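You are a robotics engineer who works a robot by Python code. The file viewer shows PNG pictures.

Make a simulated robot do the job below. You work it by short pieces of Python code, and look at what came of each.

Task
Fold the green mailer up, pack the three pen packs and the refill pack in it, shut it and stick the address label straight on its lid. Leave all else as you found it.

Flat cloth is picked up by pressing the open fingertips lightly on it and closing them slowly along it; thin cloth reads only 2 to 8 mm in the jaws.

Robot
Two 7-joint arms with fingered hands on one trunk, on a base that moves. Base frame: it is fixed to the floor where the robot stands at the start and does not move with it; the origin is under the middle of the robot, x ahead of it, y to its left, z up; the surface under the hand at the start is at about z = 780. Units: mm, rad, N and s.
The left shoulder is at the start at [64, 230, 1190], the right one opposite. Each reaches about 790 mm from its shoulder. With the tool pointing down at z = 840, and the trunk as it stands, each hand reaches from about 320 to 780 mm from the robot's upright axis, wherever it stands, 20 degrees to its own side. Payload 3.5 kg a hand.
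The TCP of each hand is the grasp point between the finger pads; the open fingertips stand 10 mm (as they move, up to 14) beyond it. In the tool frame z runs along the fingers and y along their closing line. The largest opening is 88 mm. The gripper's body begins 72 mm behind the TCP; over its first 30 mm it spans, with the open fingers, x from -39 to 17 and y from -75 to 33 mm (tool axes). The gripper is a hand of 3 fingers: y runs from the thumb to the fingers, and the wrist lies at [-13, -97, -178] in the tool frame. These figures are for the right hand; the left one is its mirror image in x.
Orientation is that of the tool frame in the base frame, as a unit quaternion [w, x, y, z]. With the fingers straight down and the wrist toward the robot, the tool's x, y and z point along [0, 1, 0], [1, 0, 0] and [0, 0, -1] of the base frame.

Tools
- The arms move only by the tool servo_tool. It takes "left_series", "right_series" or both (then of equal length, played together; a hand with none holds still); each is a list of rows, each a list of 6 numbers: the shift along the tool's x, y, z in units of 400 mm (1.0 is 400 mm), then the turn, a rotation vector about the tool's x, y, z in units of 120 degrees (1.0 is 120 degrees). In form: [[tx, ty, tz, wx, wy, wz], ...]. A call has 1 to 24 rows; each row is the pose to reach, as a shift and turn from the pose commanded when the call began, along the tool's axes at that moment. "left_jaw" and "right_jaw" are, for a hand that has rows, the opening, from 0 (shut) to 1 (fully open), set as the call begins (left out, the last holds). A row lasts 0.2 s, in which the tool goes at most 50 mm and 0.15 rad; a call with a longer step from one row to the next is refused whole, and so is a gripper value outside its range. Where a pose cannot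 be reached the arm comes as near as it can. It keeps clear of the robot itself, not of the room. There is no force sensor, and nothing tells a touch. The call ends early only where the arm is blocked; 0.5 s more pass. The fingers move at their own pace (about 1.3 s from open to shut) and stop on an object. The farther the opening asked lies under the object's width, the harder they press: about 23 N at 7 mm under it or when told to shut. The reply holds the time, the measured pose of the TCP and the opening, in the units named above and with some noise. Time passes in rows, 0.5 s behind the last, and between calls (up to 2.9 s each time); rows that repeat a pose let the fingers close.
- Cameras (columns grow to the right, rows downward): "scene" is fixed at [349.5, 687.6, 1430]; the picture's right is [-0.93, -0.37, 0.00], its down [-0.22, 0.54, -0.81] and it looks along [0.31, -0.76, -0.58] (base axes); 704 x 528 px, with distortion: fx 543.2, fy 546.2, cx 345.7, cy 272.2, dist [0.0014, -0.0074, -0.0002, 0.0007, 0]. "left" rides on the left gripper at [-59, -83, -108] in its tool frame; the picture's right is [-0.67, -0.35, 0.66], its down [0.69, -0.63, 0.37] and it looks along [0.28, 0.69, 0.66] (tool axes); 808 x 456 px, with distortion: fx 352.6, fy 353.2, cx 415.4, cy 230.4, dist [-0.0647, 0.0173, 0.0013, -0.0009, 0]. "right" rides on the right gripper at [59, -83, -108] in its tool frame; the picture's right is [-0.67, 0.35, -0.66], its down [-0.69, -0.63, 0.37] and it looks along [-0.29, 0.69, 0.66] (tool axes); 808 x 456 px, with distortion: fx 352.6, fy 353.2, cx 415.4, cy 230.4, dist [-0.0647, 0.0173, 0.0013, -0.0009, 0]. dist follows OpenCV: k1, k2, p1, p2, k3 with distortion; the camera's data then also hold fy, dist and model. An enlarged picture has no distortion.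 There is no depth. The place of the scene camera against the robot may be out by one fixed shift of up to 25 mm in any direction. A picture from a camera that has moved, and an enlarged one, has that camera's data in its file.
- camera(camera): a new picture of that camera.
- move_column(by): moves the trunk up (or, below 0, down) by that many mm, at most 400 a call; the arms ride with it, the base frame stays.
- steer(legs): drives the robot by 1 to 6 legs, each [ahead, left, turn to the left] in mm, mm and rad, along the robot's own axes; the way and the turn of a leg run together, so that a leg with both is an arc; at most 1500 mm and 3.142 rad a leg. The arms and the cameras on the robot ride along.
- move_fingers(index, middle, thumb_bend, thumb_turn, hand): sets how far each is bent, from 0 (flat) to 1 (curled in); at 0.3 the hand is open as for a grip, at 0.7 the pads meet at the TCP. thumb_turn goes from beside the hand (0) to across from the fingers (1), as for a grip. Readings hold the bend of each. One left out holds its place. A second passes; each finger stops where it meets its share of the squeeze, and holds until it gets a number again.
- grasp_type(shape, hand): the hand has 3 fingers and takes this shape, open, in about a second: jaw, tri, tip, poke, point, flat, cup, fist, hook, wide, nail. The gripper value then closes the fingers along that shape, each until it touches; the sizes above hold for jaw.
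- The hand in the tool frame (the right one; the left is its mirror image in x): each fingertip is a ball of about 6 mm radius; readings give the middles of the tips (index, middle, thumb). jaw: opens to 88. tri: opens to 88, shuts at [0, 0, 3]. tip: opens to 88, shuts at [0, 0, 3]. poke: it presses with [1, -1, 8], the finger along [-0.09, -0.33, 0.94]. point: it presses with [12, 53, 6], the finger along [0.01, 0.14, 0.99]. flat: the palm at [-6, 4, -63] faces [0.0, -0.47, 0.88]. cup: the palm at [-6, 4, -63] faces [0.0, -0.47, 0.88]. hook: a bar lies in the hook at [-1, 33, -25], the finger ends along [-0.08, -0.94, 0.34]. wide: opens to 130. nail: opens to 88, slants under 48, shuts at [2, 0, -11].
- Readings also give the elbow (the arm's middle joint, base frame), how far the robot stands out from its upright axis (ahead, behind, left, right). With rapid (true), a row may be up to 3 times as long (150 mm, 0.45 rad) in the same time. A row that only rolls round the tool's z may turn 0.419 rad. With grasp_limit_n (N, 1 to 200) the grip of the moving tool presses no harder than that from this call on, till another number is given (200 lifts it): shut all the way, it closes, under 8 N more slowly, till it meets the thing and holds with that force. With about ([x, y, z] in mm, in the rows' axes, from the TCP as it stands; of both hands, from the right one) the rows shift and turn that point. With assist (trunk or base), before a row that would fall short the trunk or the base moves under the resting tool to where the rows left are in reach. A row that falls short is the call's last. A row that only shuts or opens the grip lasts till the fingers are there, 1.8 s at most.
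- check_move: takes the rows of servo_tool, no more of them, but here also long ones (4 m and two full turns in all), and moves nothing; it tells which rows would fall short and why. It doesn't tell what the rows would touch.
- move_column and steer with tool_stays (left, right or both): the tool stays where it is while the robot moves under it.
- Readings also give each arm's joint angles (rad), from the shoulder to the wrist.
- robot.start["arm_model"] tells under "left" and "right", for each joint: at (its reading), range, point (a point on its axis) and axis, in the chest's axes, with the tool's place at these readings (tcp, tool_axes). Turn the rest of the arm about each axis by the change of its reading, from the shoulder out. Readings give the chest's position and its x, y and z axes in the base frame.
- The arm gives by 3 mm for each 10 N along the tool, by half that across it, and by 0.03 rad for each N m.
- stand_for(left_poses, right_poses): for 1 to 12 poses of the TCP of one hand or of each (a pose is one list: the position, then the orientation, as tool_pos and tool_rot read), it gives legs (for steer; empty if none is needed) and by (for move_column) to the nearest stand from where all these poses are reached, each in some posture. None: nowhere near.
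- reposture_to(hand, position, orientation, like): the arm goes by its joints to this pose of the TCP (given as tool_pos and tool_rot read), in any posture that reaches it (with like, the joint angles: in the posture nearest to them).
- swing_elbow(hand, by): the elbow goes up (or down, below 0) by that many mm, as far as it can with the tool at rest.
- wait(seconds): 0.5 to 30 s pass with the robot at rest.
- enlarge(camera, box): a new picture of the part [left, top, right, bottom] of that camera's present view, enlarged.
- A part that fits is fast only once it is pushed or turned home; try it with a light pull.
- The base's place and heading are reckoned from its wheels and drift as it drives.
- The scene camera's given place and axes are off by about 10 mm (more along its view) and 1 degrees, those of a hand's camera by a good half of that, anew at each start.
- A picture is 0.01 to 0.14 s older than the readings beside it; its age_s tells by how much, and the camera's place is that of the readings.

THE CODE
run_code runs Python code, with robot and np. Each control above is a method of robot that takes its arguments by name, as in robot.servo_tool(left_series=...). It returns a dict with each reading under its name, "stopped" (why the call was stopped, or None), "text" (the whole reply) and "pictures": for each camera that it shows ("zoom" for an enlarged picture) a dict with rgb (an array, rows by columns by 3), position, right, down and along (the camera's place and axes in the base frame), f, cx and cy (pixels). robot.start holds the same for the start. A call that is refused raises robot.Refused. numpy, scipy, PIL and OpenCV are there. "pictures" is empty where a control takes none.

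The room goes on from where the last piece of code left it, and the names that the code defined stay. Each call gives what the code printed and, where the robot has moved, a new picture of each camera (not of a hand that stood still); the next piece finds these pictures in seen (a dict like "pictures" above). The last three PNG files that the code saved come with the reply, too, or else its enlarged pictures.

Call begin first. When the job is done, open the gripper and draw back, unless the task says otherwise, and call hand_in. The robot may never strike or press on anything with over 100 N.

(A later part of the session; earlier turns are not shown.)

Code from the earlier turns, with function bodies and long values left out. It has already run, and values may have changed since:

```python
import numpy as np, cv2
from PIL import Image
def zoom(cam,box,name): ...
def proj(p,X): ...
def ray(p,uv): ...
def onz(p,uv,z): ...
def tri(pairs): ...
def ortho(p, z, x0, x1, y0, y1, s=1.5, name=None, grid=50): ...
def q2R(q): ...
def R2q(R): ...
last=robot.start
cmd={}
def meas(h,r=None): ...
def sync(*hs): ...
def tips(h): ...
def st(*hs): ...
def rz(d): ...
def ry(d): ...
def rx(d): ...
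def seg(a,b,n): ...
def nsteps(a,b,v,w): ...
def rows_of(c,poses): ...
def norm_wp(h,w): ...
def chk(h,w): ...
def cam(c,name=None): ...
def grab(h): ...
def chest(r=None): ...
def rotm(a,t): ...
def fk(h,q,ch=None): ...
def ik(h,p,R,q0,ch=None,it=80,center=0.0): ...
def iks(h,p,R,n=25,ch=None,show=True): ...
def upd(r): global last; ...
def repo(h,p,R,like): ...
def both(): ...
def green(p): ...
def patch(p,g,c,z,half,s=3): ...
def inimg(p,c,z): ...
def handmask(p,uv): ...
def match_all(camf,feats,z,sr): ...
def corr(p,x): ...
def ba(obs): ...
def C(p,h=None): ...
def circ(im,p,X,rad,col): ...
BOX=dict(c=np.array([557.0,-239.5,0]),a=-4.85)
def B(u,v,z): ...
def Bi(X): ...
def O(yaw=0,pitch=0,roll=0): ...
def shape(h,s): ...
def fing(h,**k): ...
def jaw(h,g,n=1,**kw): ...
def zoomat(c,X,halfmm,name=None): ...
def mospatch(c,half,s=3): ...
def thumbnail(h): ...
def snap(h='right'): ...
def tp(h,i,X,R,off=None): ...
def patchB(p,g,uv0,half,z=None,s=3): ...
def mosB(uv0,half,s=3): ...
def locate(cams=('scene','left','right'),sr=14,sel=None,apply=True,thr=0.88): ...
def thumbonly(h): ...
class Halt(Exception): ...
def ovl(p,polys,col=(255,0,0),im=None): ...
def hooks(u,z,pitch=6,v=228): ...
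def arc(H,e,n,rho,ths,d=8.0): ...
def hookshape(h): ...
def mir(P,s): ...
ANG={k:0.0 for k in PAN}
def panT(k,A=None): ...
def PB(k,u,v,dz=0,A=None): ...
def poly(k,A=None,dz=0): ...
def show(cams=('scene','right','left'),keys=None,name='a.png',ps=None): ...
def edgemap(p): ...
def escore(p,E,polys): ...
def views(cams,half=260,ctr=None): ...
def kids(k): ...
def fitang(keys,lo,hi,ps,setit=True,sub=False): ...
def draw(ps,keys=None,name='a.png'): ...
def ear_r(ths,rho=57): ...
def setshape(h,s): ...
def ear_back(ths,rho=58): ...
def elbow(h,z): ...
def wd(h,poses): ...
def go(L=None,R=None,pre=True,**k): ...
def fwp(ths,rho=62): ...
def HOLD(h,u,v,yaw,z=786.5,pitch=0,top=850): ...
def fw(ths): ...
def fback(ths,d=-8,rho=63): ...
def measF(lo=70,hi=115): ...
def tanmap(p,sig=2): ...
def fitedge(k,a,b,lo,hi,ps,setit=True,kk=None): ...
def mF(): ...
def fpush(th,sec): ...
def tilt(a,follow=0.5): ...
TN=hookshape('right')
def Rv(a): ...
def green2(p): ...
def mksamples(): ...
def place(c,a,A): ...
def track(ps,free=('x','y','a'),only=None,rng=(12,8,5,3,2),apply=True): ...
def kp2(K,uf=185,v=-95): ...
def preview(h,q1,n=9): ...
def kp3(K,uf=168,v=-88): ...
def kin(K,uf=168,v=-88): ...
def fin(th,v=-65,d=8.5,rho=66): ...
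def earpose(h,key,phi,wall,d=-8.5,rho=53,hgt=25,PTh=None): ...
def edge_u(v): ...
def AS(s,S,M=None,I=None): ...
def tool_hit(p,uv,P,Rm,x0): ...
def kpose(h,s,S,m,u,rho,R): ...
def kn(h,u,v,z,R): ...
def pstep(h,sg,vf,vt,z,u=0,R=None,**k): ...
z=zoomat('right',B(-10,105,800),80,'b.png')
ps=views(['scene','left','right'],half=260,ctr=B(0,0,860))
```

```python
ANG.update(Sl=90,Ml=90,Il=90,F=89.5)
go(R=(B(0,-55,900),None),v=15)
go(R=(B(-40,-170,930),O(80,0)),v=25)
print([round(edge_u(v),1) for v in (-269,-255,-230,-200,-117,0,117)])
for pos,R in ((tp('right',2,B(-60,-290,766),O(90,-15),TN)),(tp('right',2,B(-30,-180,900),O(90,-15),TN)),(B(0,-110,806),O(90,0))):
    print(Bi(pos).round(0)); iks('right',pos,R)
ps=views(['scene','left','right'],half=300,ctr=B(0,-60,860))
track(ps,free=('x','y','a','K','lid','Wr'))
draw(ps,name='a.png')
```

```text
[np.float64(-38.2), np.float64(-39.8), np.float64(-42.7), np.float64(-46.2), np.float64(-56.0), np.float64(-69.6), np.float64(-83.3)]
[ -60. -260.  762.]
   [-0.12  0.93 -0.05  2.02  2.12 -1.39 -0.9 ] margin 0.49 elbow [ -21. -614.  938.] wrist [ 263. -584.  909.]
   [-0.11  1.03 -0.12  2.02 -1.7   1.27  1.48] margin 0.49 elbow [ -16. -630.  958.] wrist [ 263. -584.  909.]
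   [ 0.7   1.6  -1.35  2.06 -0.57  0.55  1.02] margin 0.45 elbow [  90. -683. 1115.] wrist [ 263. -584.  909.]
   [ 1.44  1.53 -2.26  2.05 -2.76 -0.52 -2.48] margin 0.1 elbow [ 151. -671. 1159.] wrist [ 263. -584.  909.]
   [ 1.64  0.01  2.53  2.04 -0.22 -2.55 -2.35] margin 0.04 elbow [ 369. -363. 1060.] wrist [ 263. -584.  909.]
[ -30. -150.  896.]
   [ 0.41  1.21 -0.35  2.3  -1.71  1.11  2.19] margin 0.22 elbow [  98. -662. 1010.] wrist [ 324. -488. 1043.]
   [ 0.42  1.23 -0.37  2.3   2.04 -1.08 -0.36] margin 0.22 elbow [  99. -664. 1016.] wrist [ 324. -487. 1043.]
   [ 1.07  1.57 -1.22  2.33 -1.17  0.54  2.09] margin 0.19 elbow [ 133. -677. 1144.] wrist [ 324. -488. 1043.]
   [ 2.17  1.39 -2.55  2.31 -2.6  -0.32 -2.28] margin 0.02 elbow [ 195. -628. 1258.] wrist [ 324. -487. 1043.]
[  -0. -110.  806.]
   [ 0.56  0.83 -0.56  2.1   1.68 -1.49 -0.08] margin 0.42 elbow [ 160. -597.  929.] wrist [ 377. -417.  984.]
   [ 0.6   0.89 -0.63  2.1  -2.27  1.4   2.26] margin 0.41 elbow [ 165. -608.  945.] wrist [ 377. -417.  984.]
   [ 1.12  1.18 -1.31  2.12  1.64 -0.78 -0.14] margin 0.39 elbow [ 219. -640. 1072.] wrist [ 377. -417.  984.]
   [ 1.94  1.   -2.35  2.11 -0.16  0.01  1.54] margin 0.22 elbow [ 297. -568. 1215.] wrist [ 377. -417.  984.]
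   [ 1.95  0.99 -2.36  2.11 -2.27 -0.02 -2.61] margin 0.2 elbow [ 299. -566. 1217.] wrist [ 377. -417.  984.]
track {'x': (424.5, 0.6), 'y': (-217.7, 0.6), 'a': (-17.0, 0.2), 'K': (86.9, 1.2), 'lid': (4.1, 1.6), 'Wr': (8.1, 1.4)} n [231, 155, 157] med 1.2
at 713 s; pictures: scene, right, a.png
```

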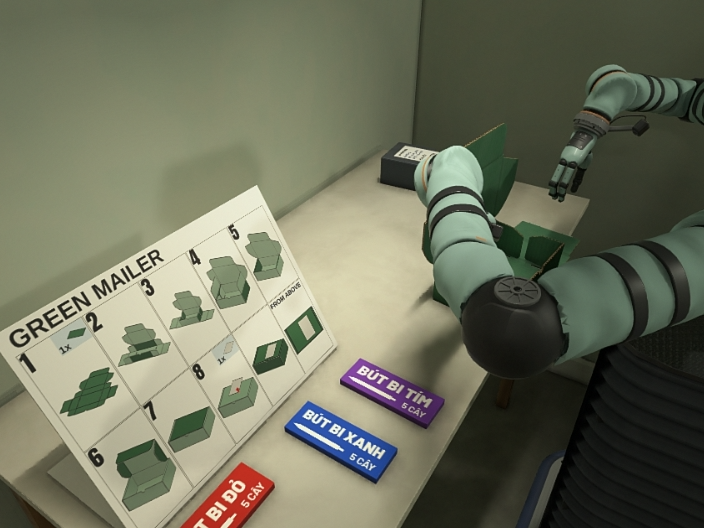

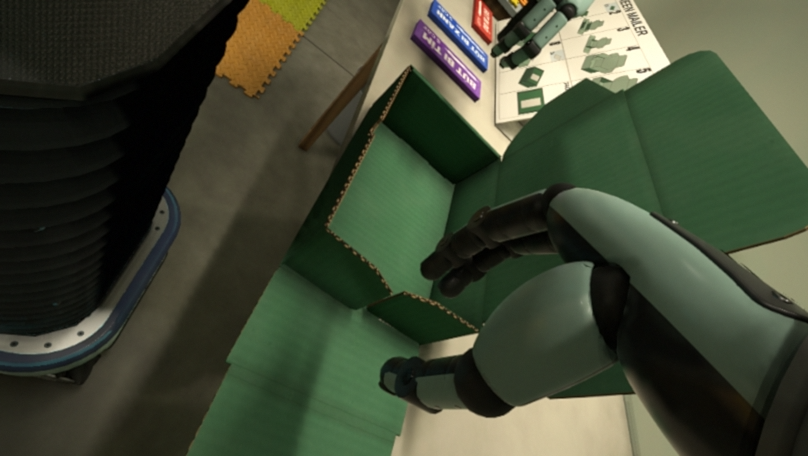

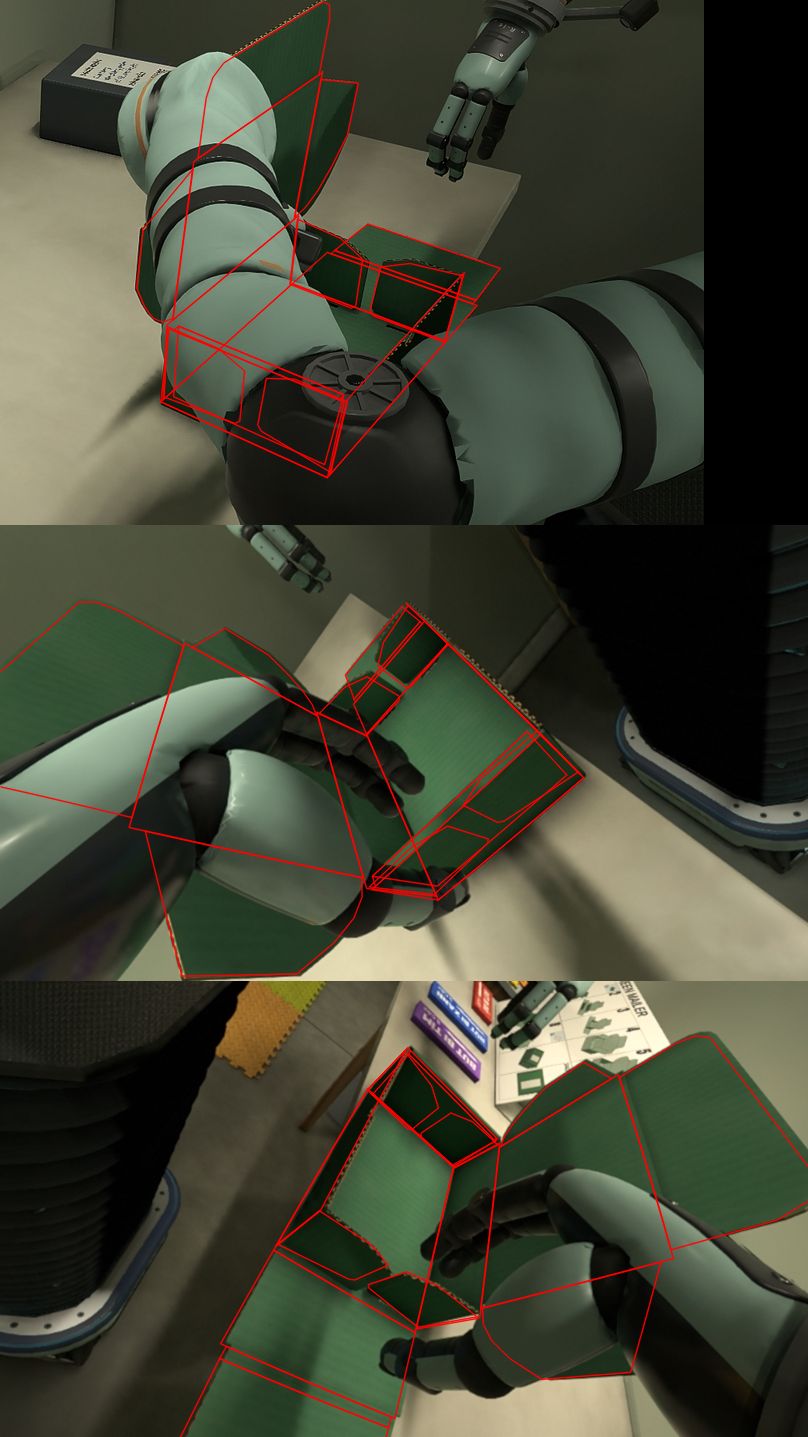

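```python
ANG.update(K=89.5,lid=1,Wr=7); BOX['c'][:2]=[425.3,-216.5]
go(L=(B(0,40,900),O(-65,0)),lj=1.0,v=25)
go(L=(B(0,40,798),None),v=20); go(L=(B(0,40,786),None),v=5)
RW=O(75,-10,-12)
go(R=(B(10,-160,955),RW),rj=0.0,v=15)
go(R=(B(45,-157,950),RW),v=10)
go(R=(B(82,-157,948),RW),v=5,hold=8)
st()
ps=views(['scene','left','right'],half=300,ctr=B(0,-60,860))
draw(ps,['lid','Wr','K','base'],name='b.png')
go(R=(B(10,-175,950),RW),v=10)
ps=views(['scene','left','right'],half=300,ctr=B(0,-60,860))
ANG.update(Wr=0,lid=-1)
track(ps[:2],free=('x','y','a','lid','Wr'))
draw(ps,['lid','Wr','K','base'],name='a.png')
```

```text
left pos [ 437.7 -176.4  792.2] err [0.7 1.9 6.2] rerr [-1.  -0.3 -0.3] gap 79.8 bend [0.3, 0.3, 0.38, 0.97] 
   q [1.033, 0.829, -1.182, 2.016, 1.274, -0.993, 0.386] elbow [395.0, 208.8, 998.1]
right pos [ 456.6 -391.1  949.4] err [-1.2 -0.5  1.4] rerr [-0.2 -0.1 -0.4] gap 0.0 bend [0.72, 0.72, 0.73, 1.0] 
   q [0.667, 1.169, -0.351, 2.196, -2.098, 1.213, 2.527] elbow [150.5, -658.8, 1026.9]
track {'x': (424.2, 0.6), 'y': (-214.0, 1.0), 'a': (-16.7, 0.2), 'lid': (-8.7, 0.3), 'Wr': (1.2, 2.0)} n [247, 41] med 0.74
at 729 s; pictures: scene, right, left, b.png, a.png
```

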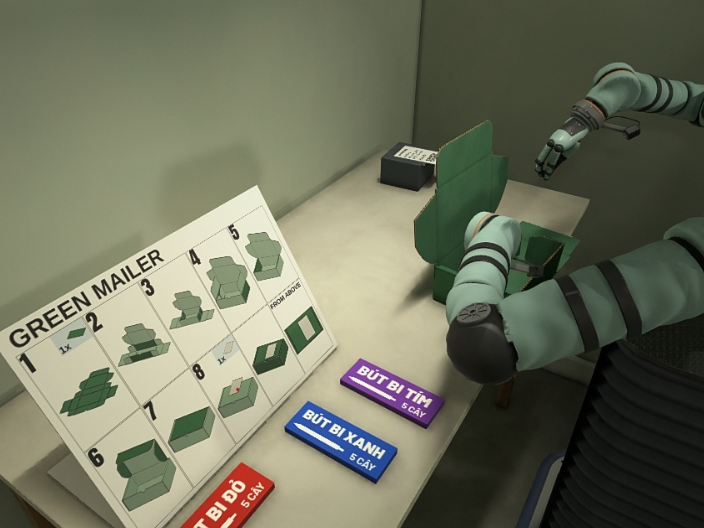

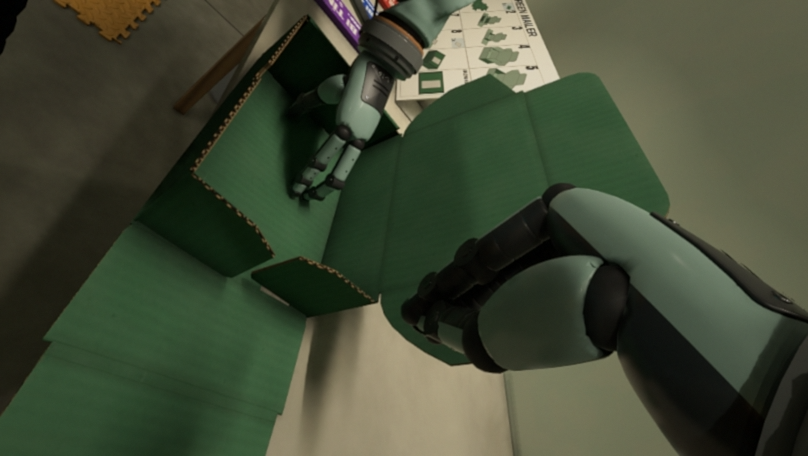

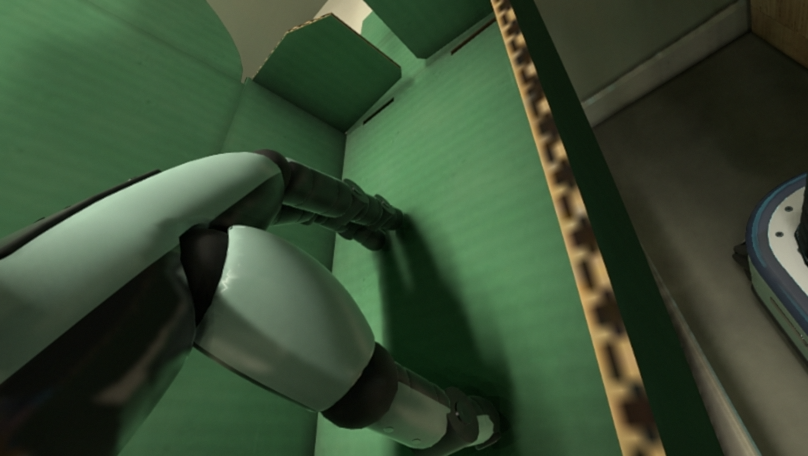

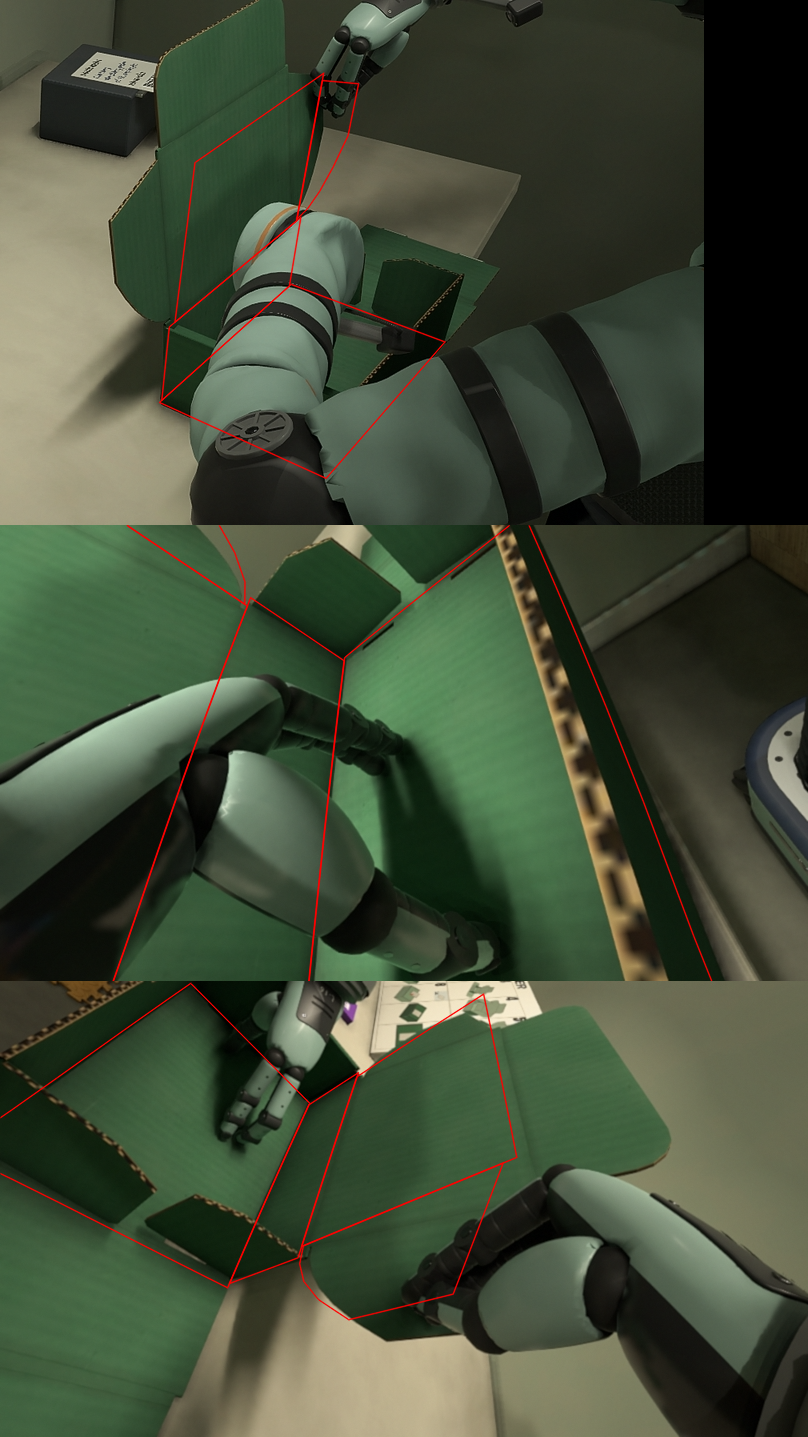

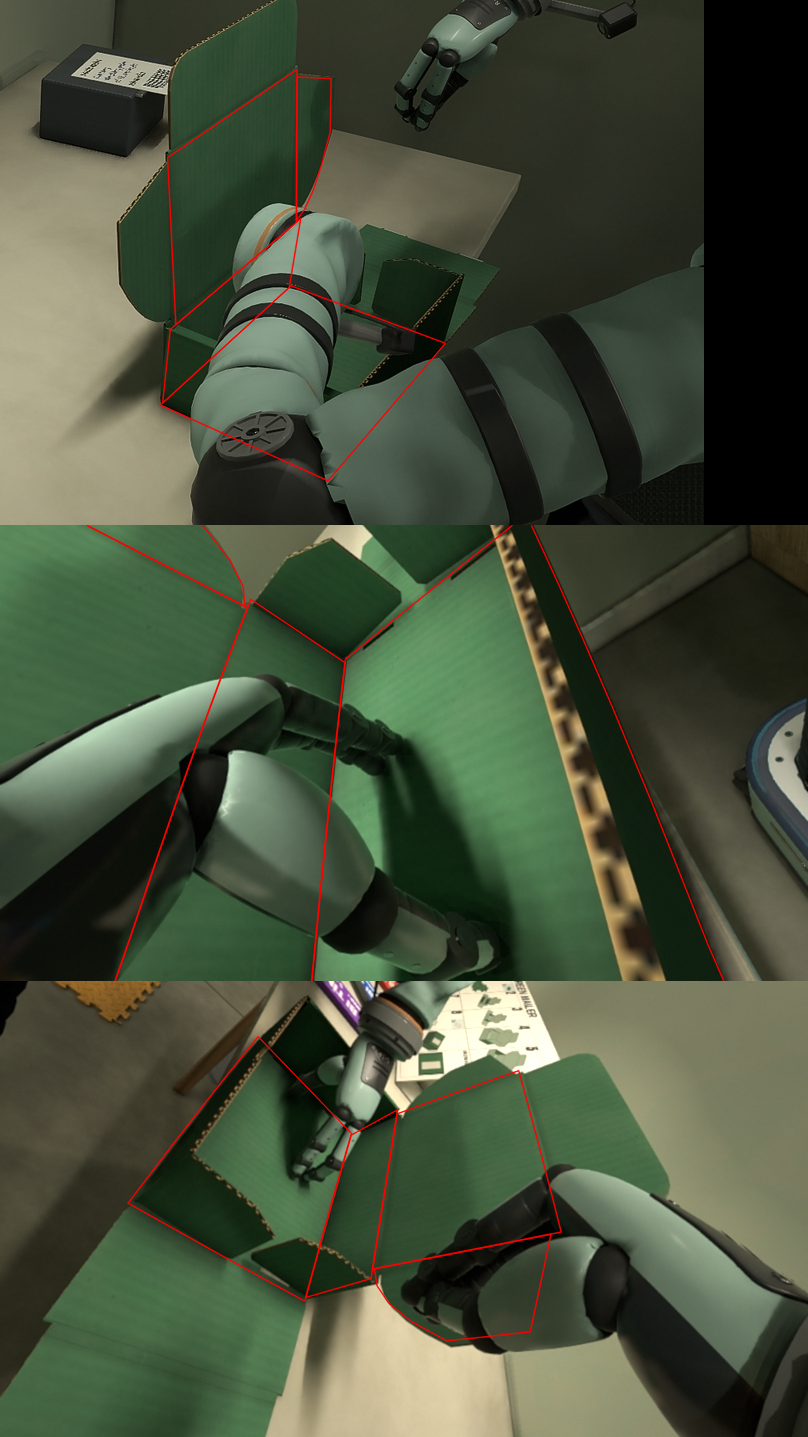

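```python
OSR=O(90,-15)
go(R=(B(-50,-265,880),OSR),v=25)
TN=hookshape('right'); print(TN,last['right_fingertips'])
go(R=tp('right',2,B(-55,-292,800),OSR,TN),v=15)
go(R=tp('right',2,B(-55,-290,767),OSR,TN),v=8)
st();print([np.round(Bi(t),0) for t in tips('right')],edge_u(-260))
ps=views(['scene','right'],half=150,ctr=B(-30,-250,800))
ims=[ovl(p,[poly(k) for k in ('Sr','Mr','Ir')]+[np.array([B(edge_u(v),v,779.5) for v in (-350,-100)])]) for p in ps]
Image.fromarray(np.vstack([np.pad(i,((0,0),(0,808-i.shape[1]),(0,0))) for i in ims])).save('a.png')
```

```text
[ -0.1 -28.5 -11.7] [[3.6, -7.0, -46.0], [-7.5, -3.3, -39.0], [-0.1, -28.5, -11.7]]
left pos [ 437.9 -176.6  791.4] err [0.9 1.7 5.4] rerr [-1.2 -0.3 -0.3] gap 82.9 bend [0.3, 0.3, 0.34, 0.97] 
   q [1.03, 0.829, -1.18, 2.012, 1.272, -0.988, 0.38] elbow [394.4, 209.8, 997.1]
right pos [ 297.5 -447.7  763.5] err [ 0.6 -1.   0.4] rerr [-0.1 -0.3 -0.3] gap 29.8 bend [1.0, 0.93, 0.38, 1.0] 
   q [-0.068, 1.126, -0.208, 2.018, -1.587, 1.145, 1.491] elbow [-4.4, -644.9, 982.0]
[array([ -59., -277.,  811.]), array([ -46., -273.,  801.]), array([ -54., -291.,  767.])] -39.38950975295808
at 742 s; pictures: scene, right, left, a.png
```

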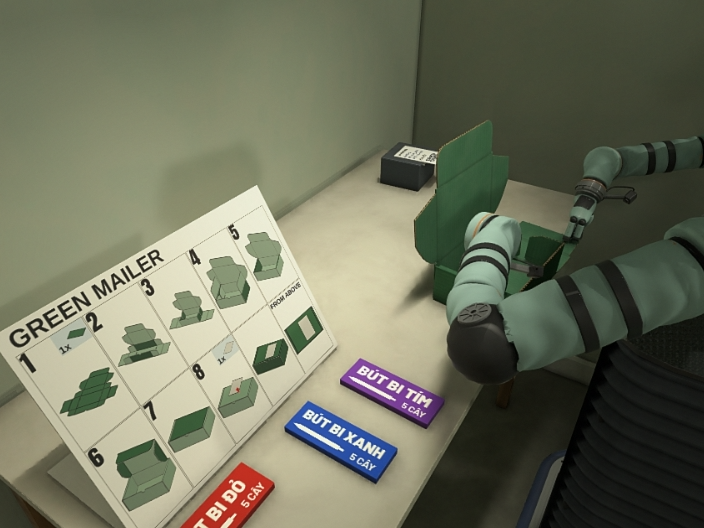

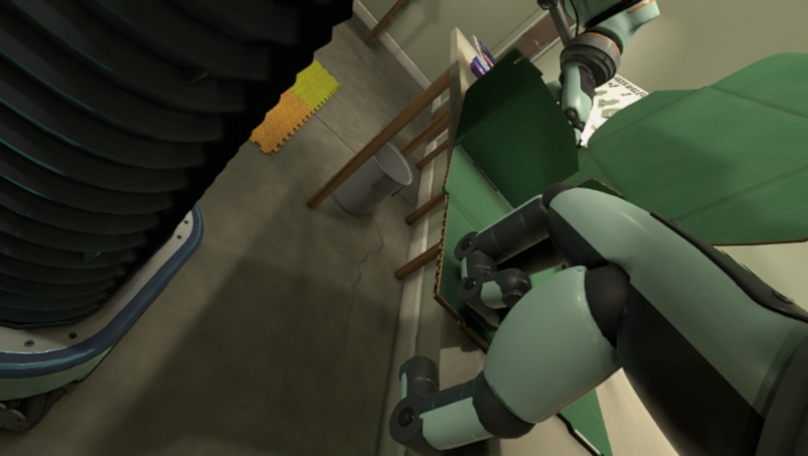

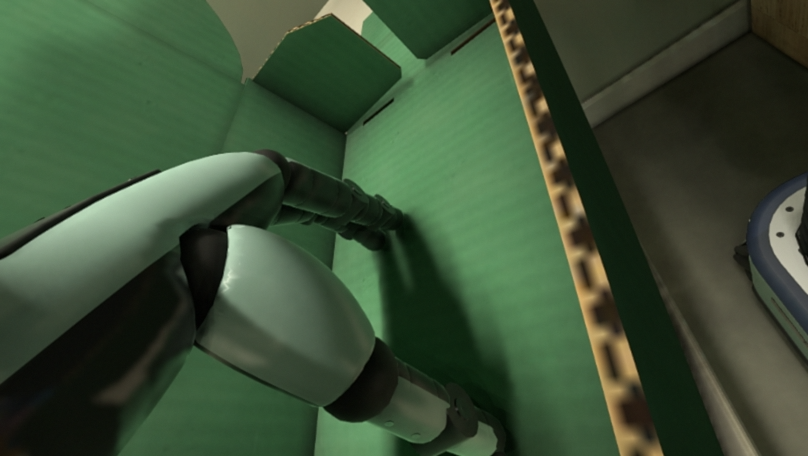

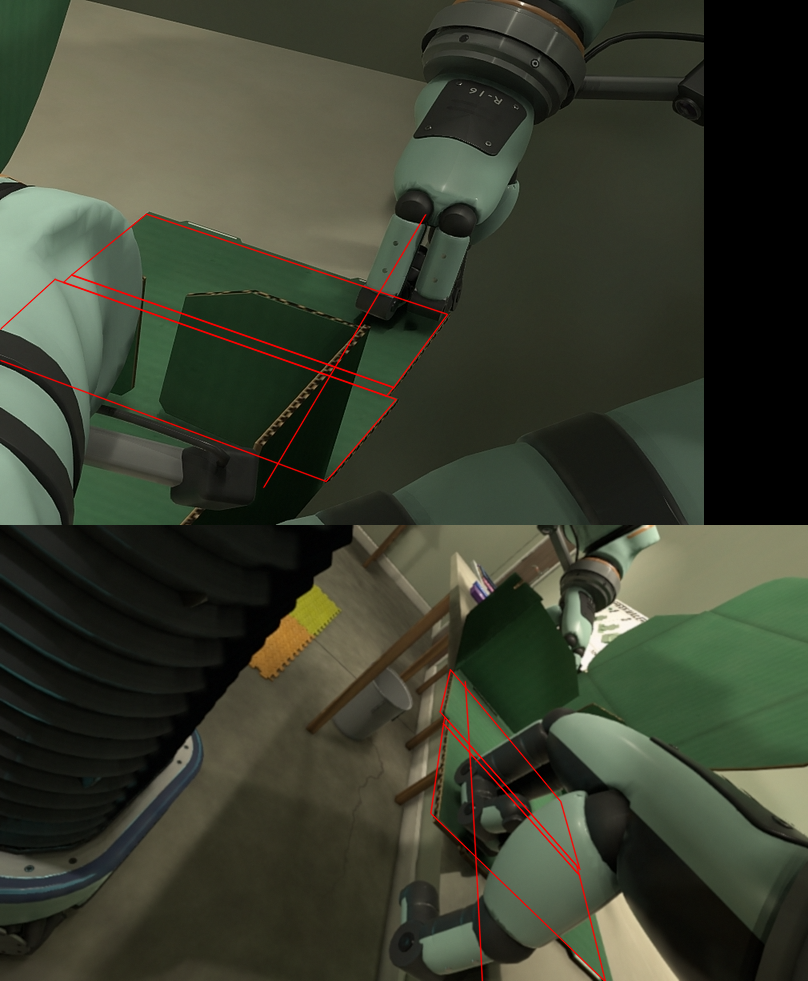

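```python
go(R=tp('right',2,B(-56,-257,768),OSR,TN),v=6)
go(R=tp('right',2,B(-56,-255,795),OSR,TN),v=6)
W=[]
for S,u in ((10,-55),(14,-53),(18,-51),(24,-48),(30,-45),(37,-42),(44,-39),(50,-36)):
    X=PB('Ir',u,-255,-8,AS('r',S,0.2*S)); W.append(tp('right',2,B(*X),OSR,TN))
go(R=W,v=7)
st();print([np.round(Bi(t),0) for t in tips('right')])
ANG.update(AS('r',50,10))
ps=views(['scene','left','right'],half=300,ctr=B(0,-60,860))
track(ps[:2],free=('x','y','a','lid','Sr','Ir'))
draw(ps,['Sr','Mr','Ir','base','F'],name='a.png')
```

```text
left pos [ 438.5 -176.2  791. ] err [1.5 2.1 5. ] rerr [-1.2 -0.5  0.2] gap 79.9 bend [0.3, 0.3, 0.38, 0.97] 
   q [1.031, 0.831, -1.176, 2.021, 1.265, -0.998, 0.4] elbow [396.2, 206.7, 999.2]
right pos [ 340.7 -365.5  890. ] err [-1.6 -4.2 -0.6] rerr [-0.2 -0.3 -0.3] gap 30.1 bend [1.0, 0.93, 0.38, 1.0] 
   q [0.286, 1.161, -0.216, 2.314, -1.744, 1.201, 2.117] elbow [74.1, -658.8, 996.6]
[array([ -42., -186.,  937.]), array([ -29., -182.,  927.]), array([ -37., -200.,  892.])]
track {'x': (425.8, 0.6), 'y': (-216.2, 1.1), 'a': (-16.1, 0.2), 'lid': (-8.3, 0.3), 'Sr': (50.0, 2.2), 'Ir': (4.4, 6.7)} n [252, 57] med 0.7
at 750 s; pictures: scene, right, left, a.png
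```

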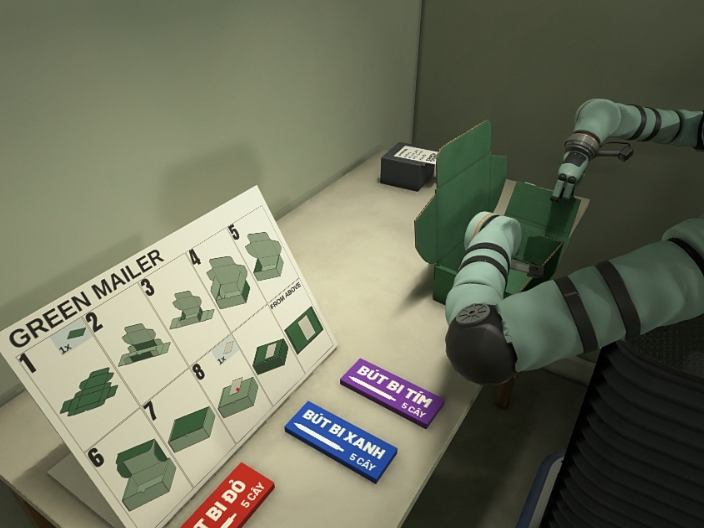

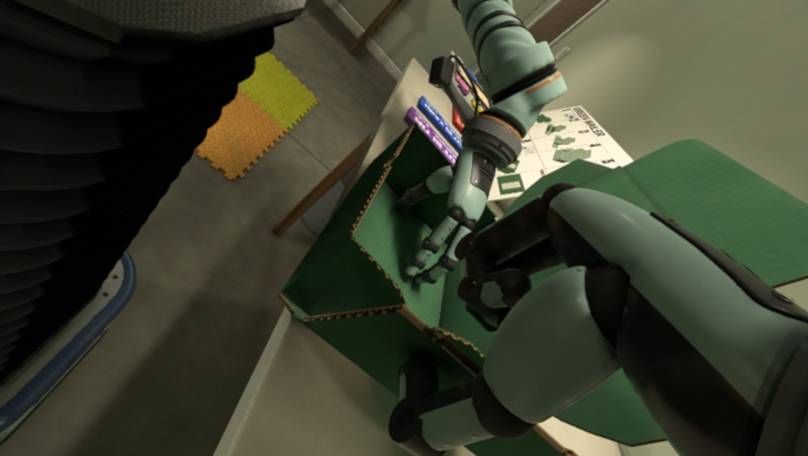

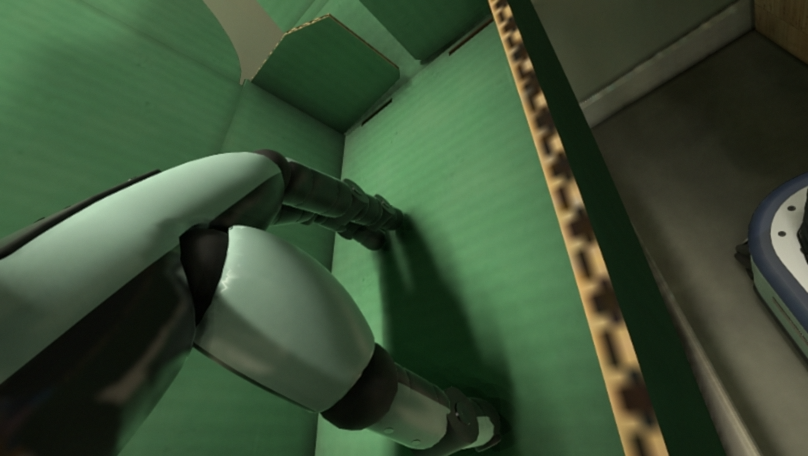

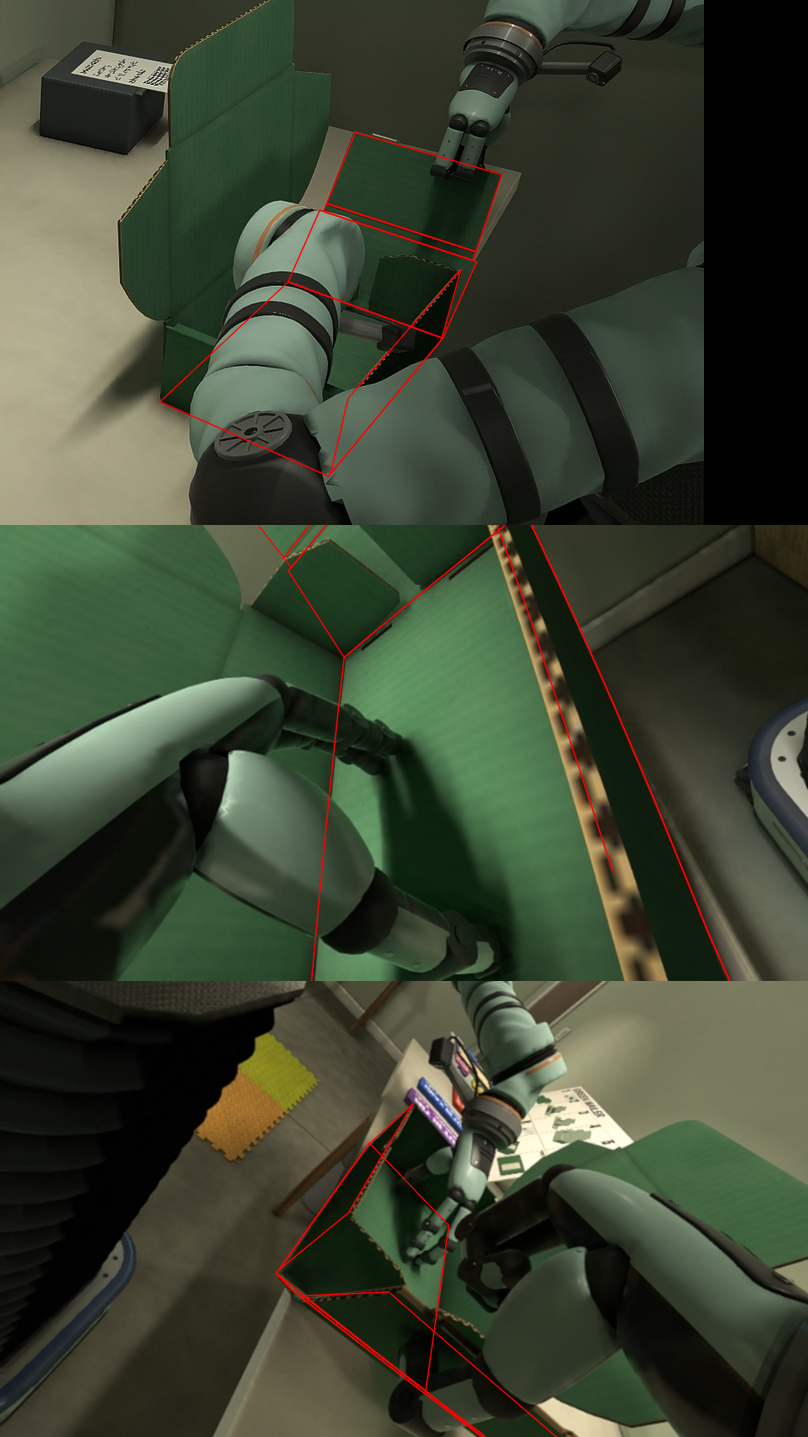

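```python
OSR=O(90,-15)
W=[]
for S,m,u,r in ((56,8,-35,254),(62,9,-34,254),(68,10,-33,253),(76,11,-31,252),(84,12,-29,251),(90,13,-27,250),(91,19,-25,249),(91,25,-23,248)):
    X=PB('Ir',u,-r,-8,AS('r',S,m)); W.append(tp('right',2,B(*X),OSR,TN))
go(R=W,v=7)
st();print([np.round(Bi(t),0) for t in tips('right')])
ANG.update(AS('r',91,24))
ps=views(['scene','left','right'],half=300,ctr=B(0,-60,860))
track(ps[:2],free=('x','y','a','lid','Ir'))
draw(ps,['Sr','Mr','Ir','base','F'],name='a.png')
```

```text
left pos [ 438.2 -176.5  791.1] err [1.2 1.8 5.1] rerr [-1.1 -0.4  0.2] gap 77.7 bend [0.3, 0.3, 0.38, 0.97] 
   q [1.035, 0.829, -1.178, 2.021, 1.269, -1.0, 0.4] elbow [398.1, 207.1, 996.6]
right pos [ 390.3 -259.3  895.8] err [ 0.2 -2.8  0.5] rerr [-0.1 -0.4 -0.5] gap 30.2 bend [1.0, 0.93, 0.38, 1.0] 
   q [0.689, 0.883, -0.571, 2.251, -2.101, 1.244, 2.468] elbow [187.3, -606.9, 959.7]
[array([-28., -68., 943.]), array([-14., -65., 932.]), array([-24., -82., 899.])]
track {'x': (426.0, 0.6), 'y': (-214.5, 1.2), 'a': (-16.2, 0.3), 'lid': (-8.3, 0.3), 'Ir': (24.5, 0.7)} n [242, 49] med 0.66
at 758 s; pictures: scene, right, a.png
```

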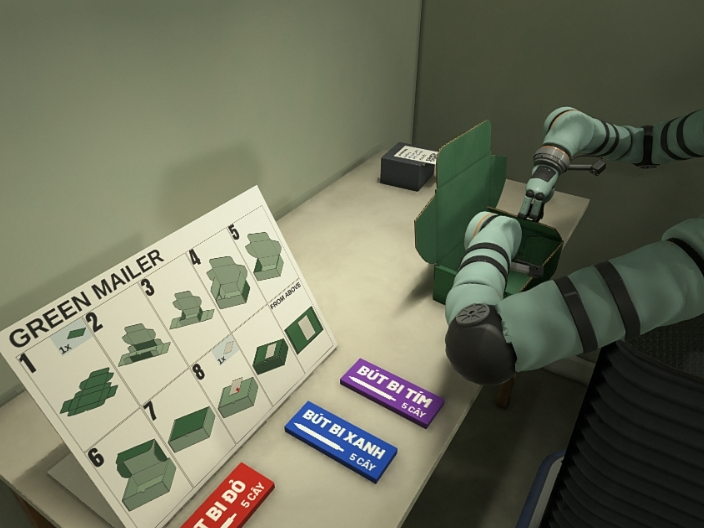

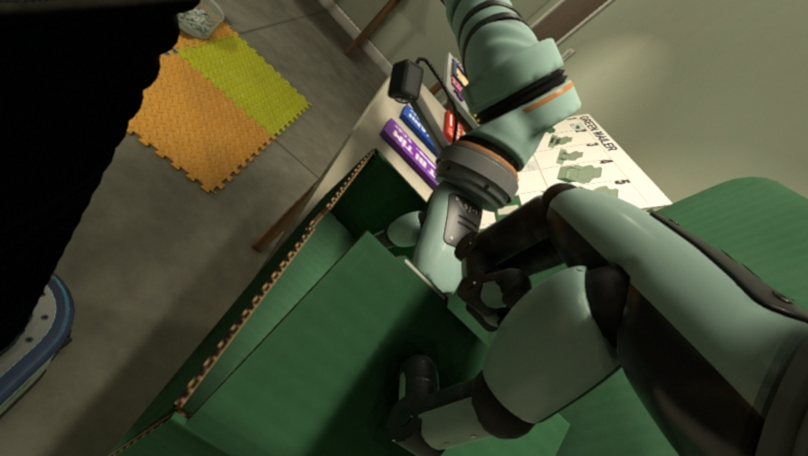

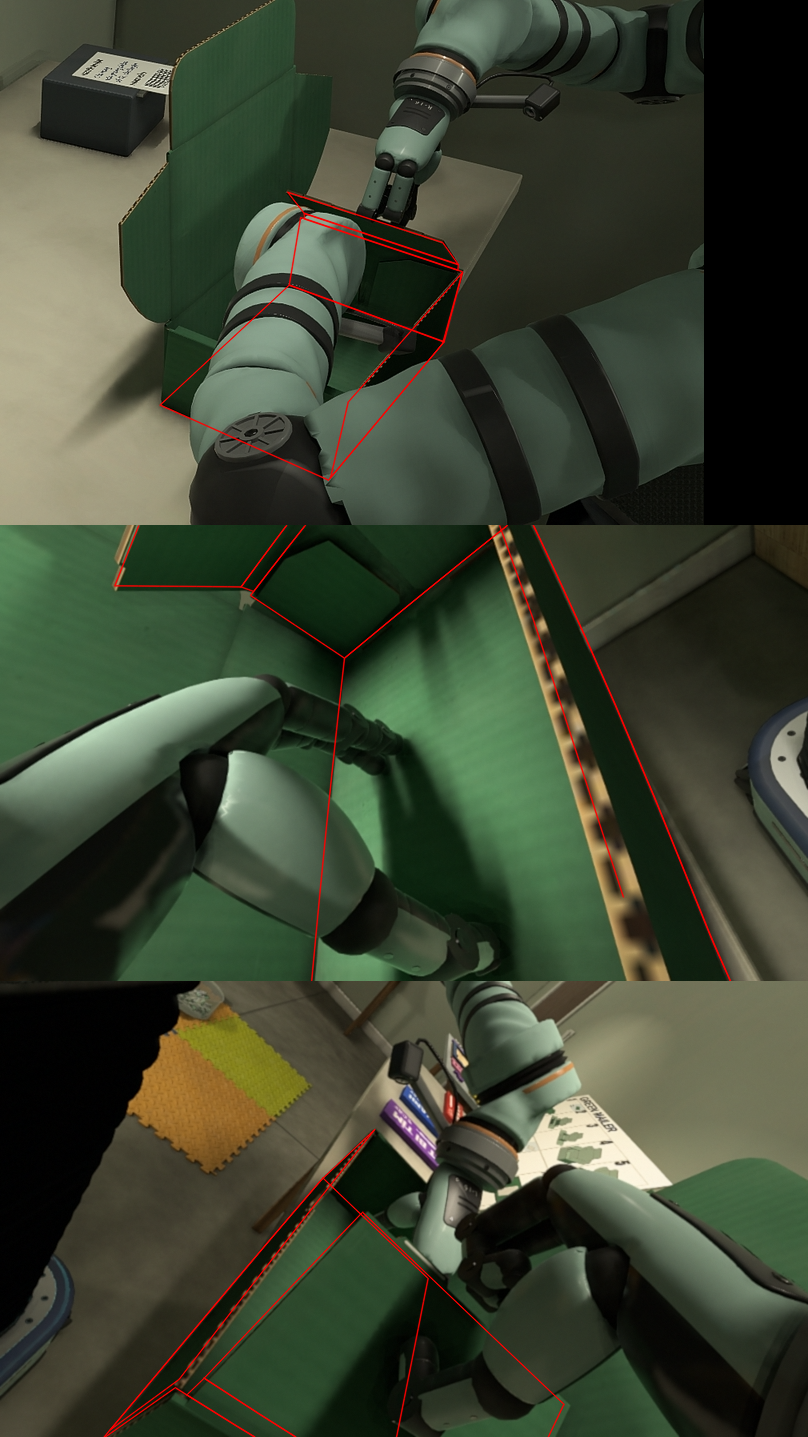

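```python
W=[]
for m,u,r,pt in ((30,-21,248,-13),(36,-19,248,-10),(42,-17,248,-7),(48,-15,248,-3)):
    X=PB('Ir',u,-r,-8,AS('r',92,m)); W.append(tp('right',2,B(*X),O(90,pt),TN))
go(R=W,v=6)
p0=cmd['left'][0].copy()
go(L=(p0+[0,0,15],None),v=8); jaw('left',0.45,4)
go(L=(B(0,53,801),O(-68,0)),v=10); go(L=(B(0,53,788),None),v=5)
print([np.round(Bi(t),0) for t in tips('left')])
W=[]
for m,u,r,pt in ((54,-13,49,0),(58,-11,50,2),(62,-9,46,3),(66,-7,45,3),(70,-5,44,3),(73,-4,45,5),(76,-3,46,7)):
    W.append(kpose('right','r',92,m,u,r,O(90,pt)))
go(R=W,v=5)
st()
ANG.update(AS('r',92,76))
ps=views(['scene','left','right'],half=300,ctr=B(0,-60,860))
track(ps[:2],free=('x','y','a','lid','Ir'))
draw(ps,['Sr','Mr','Ir','base','F'],name='a.png')
```

```text
[array([  5.,  26., 790.]), array([ 18.,  32., 790.]), array([-10.,  77., 791.])]
left pos [ 440.7 -164.2  793.1] err [-0.1 -0.6  5.1] rerr [-0.3 -0.  -0.1] gap 38.9 bend [0.52, 0.52, 0.52, 1.0] 
   q [1.049, 0.867, -1.185, 2.018, 1.349, -0.986, 0.307] elbow [395.9, 219.6, 1008.1]
right pos [ 413.4 -246.6  794.2] err [-0.   0.2  3. ] rerr [-0.1 -0.1 -0.1] gap 29.7 bend [1.0, 0.93, 0.38, 1.0] 
   q [0.899, 0.73, -0.944, 1.997, -2.426, 1.421, 2.525] elbow [247.6, -565.2, 959.1]
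track {'x': (425.6, 0.6), 'y': (-214.0, 1.6), 'a': (-16.3, 0.3), 'lid': (-6.7, 0.3), 'Ir': (93.2, 3.1)} n [201, 6] med 0.7
at 772 s; pictures: scene, right, left, a.png
```

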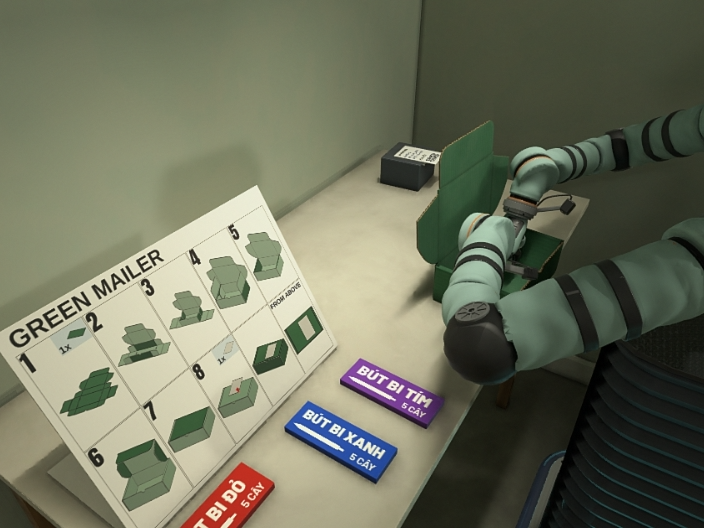

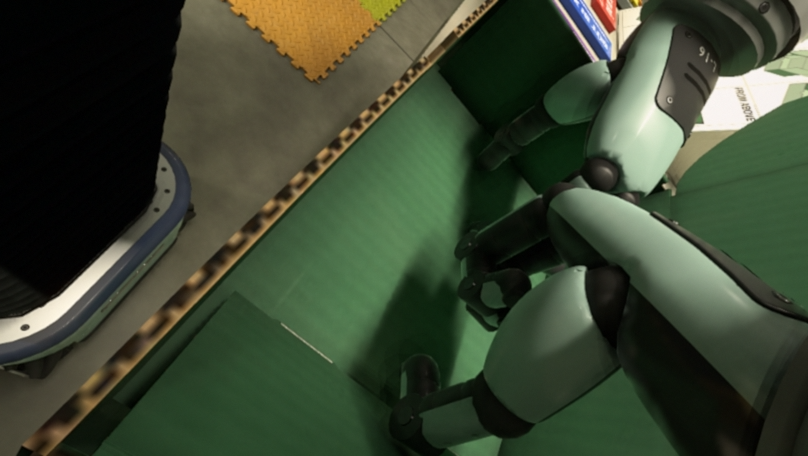

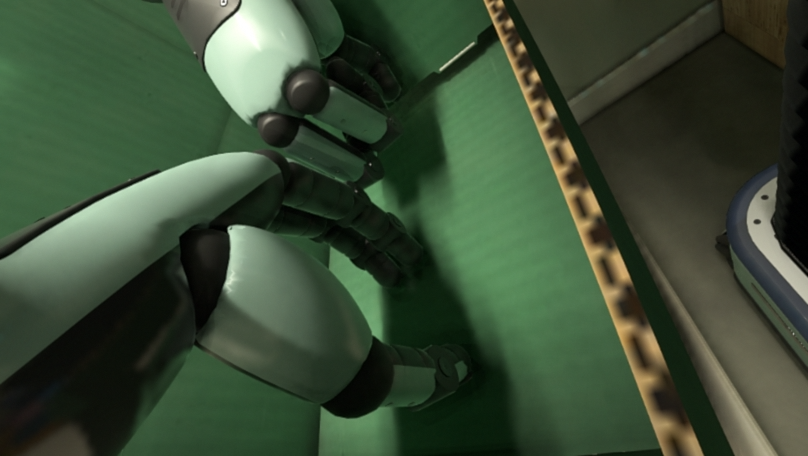

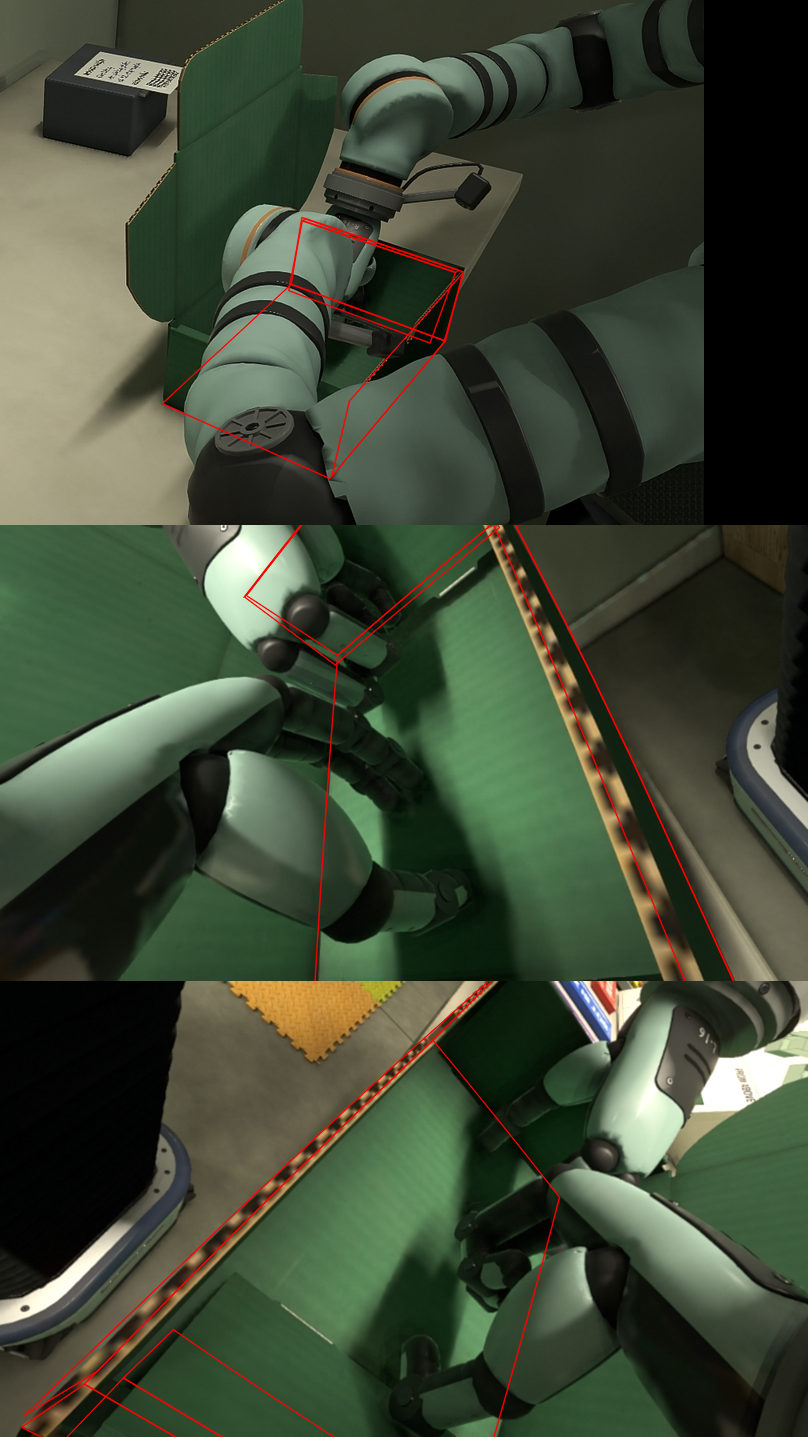

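```python
go(R=[kpose('right','r',92,m,u,r,O(90,pt)) for m,u,r,pt in ((79,-2,47,9),(81,-1,48,10))],v=4)
upd(robot.wait(seconds=12))
go(R=[kpose('right','r',92,m,u,r,O(90,pt)) for m,u,r,pt in ((76,0,46,7),(70,0,44,3),(63,0,46,3),(56,0,45,0),(48,0,45,0))],v=7)
go(R=(B(-5,-70,920),O(90,0)),v=15)
shape('right','jaw'); upd(robot.wait(seconds=1.0))
go(R=(B(0,-102,900),O(90,0)),rj=58/88,v=20,grasp_limit_n=200)
ANG.update(AS('r',84,58))
ps=views(['scene','left','right'],half=300,ctr=B(0,-60,860))
track(ps[:2],free=('x','y','a','lid','Ir'))
draw(ps,['Sr','Mr','Ir','base','F'],name='a.png')
```

```text
track {'x': (425.8, 0.7), 'y': (-214.5, 1.2), 'a': (-16.2, 0.3), 'lid': (-6.2, 0.3), 'Ir': (65.1, 1.0)} n [220, 60] med 0.69
at 793 s; pictures: scene, right, a.png
```

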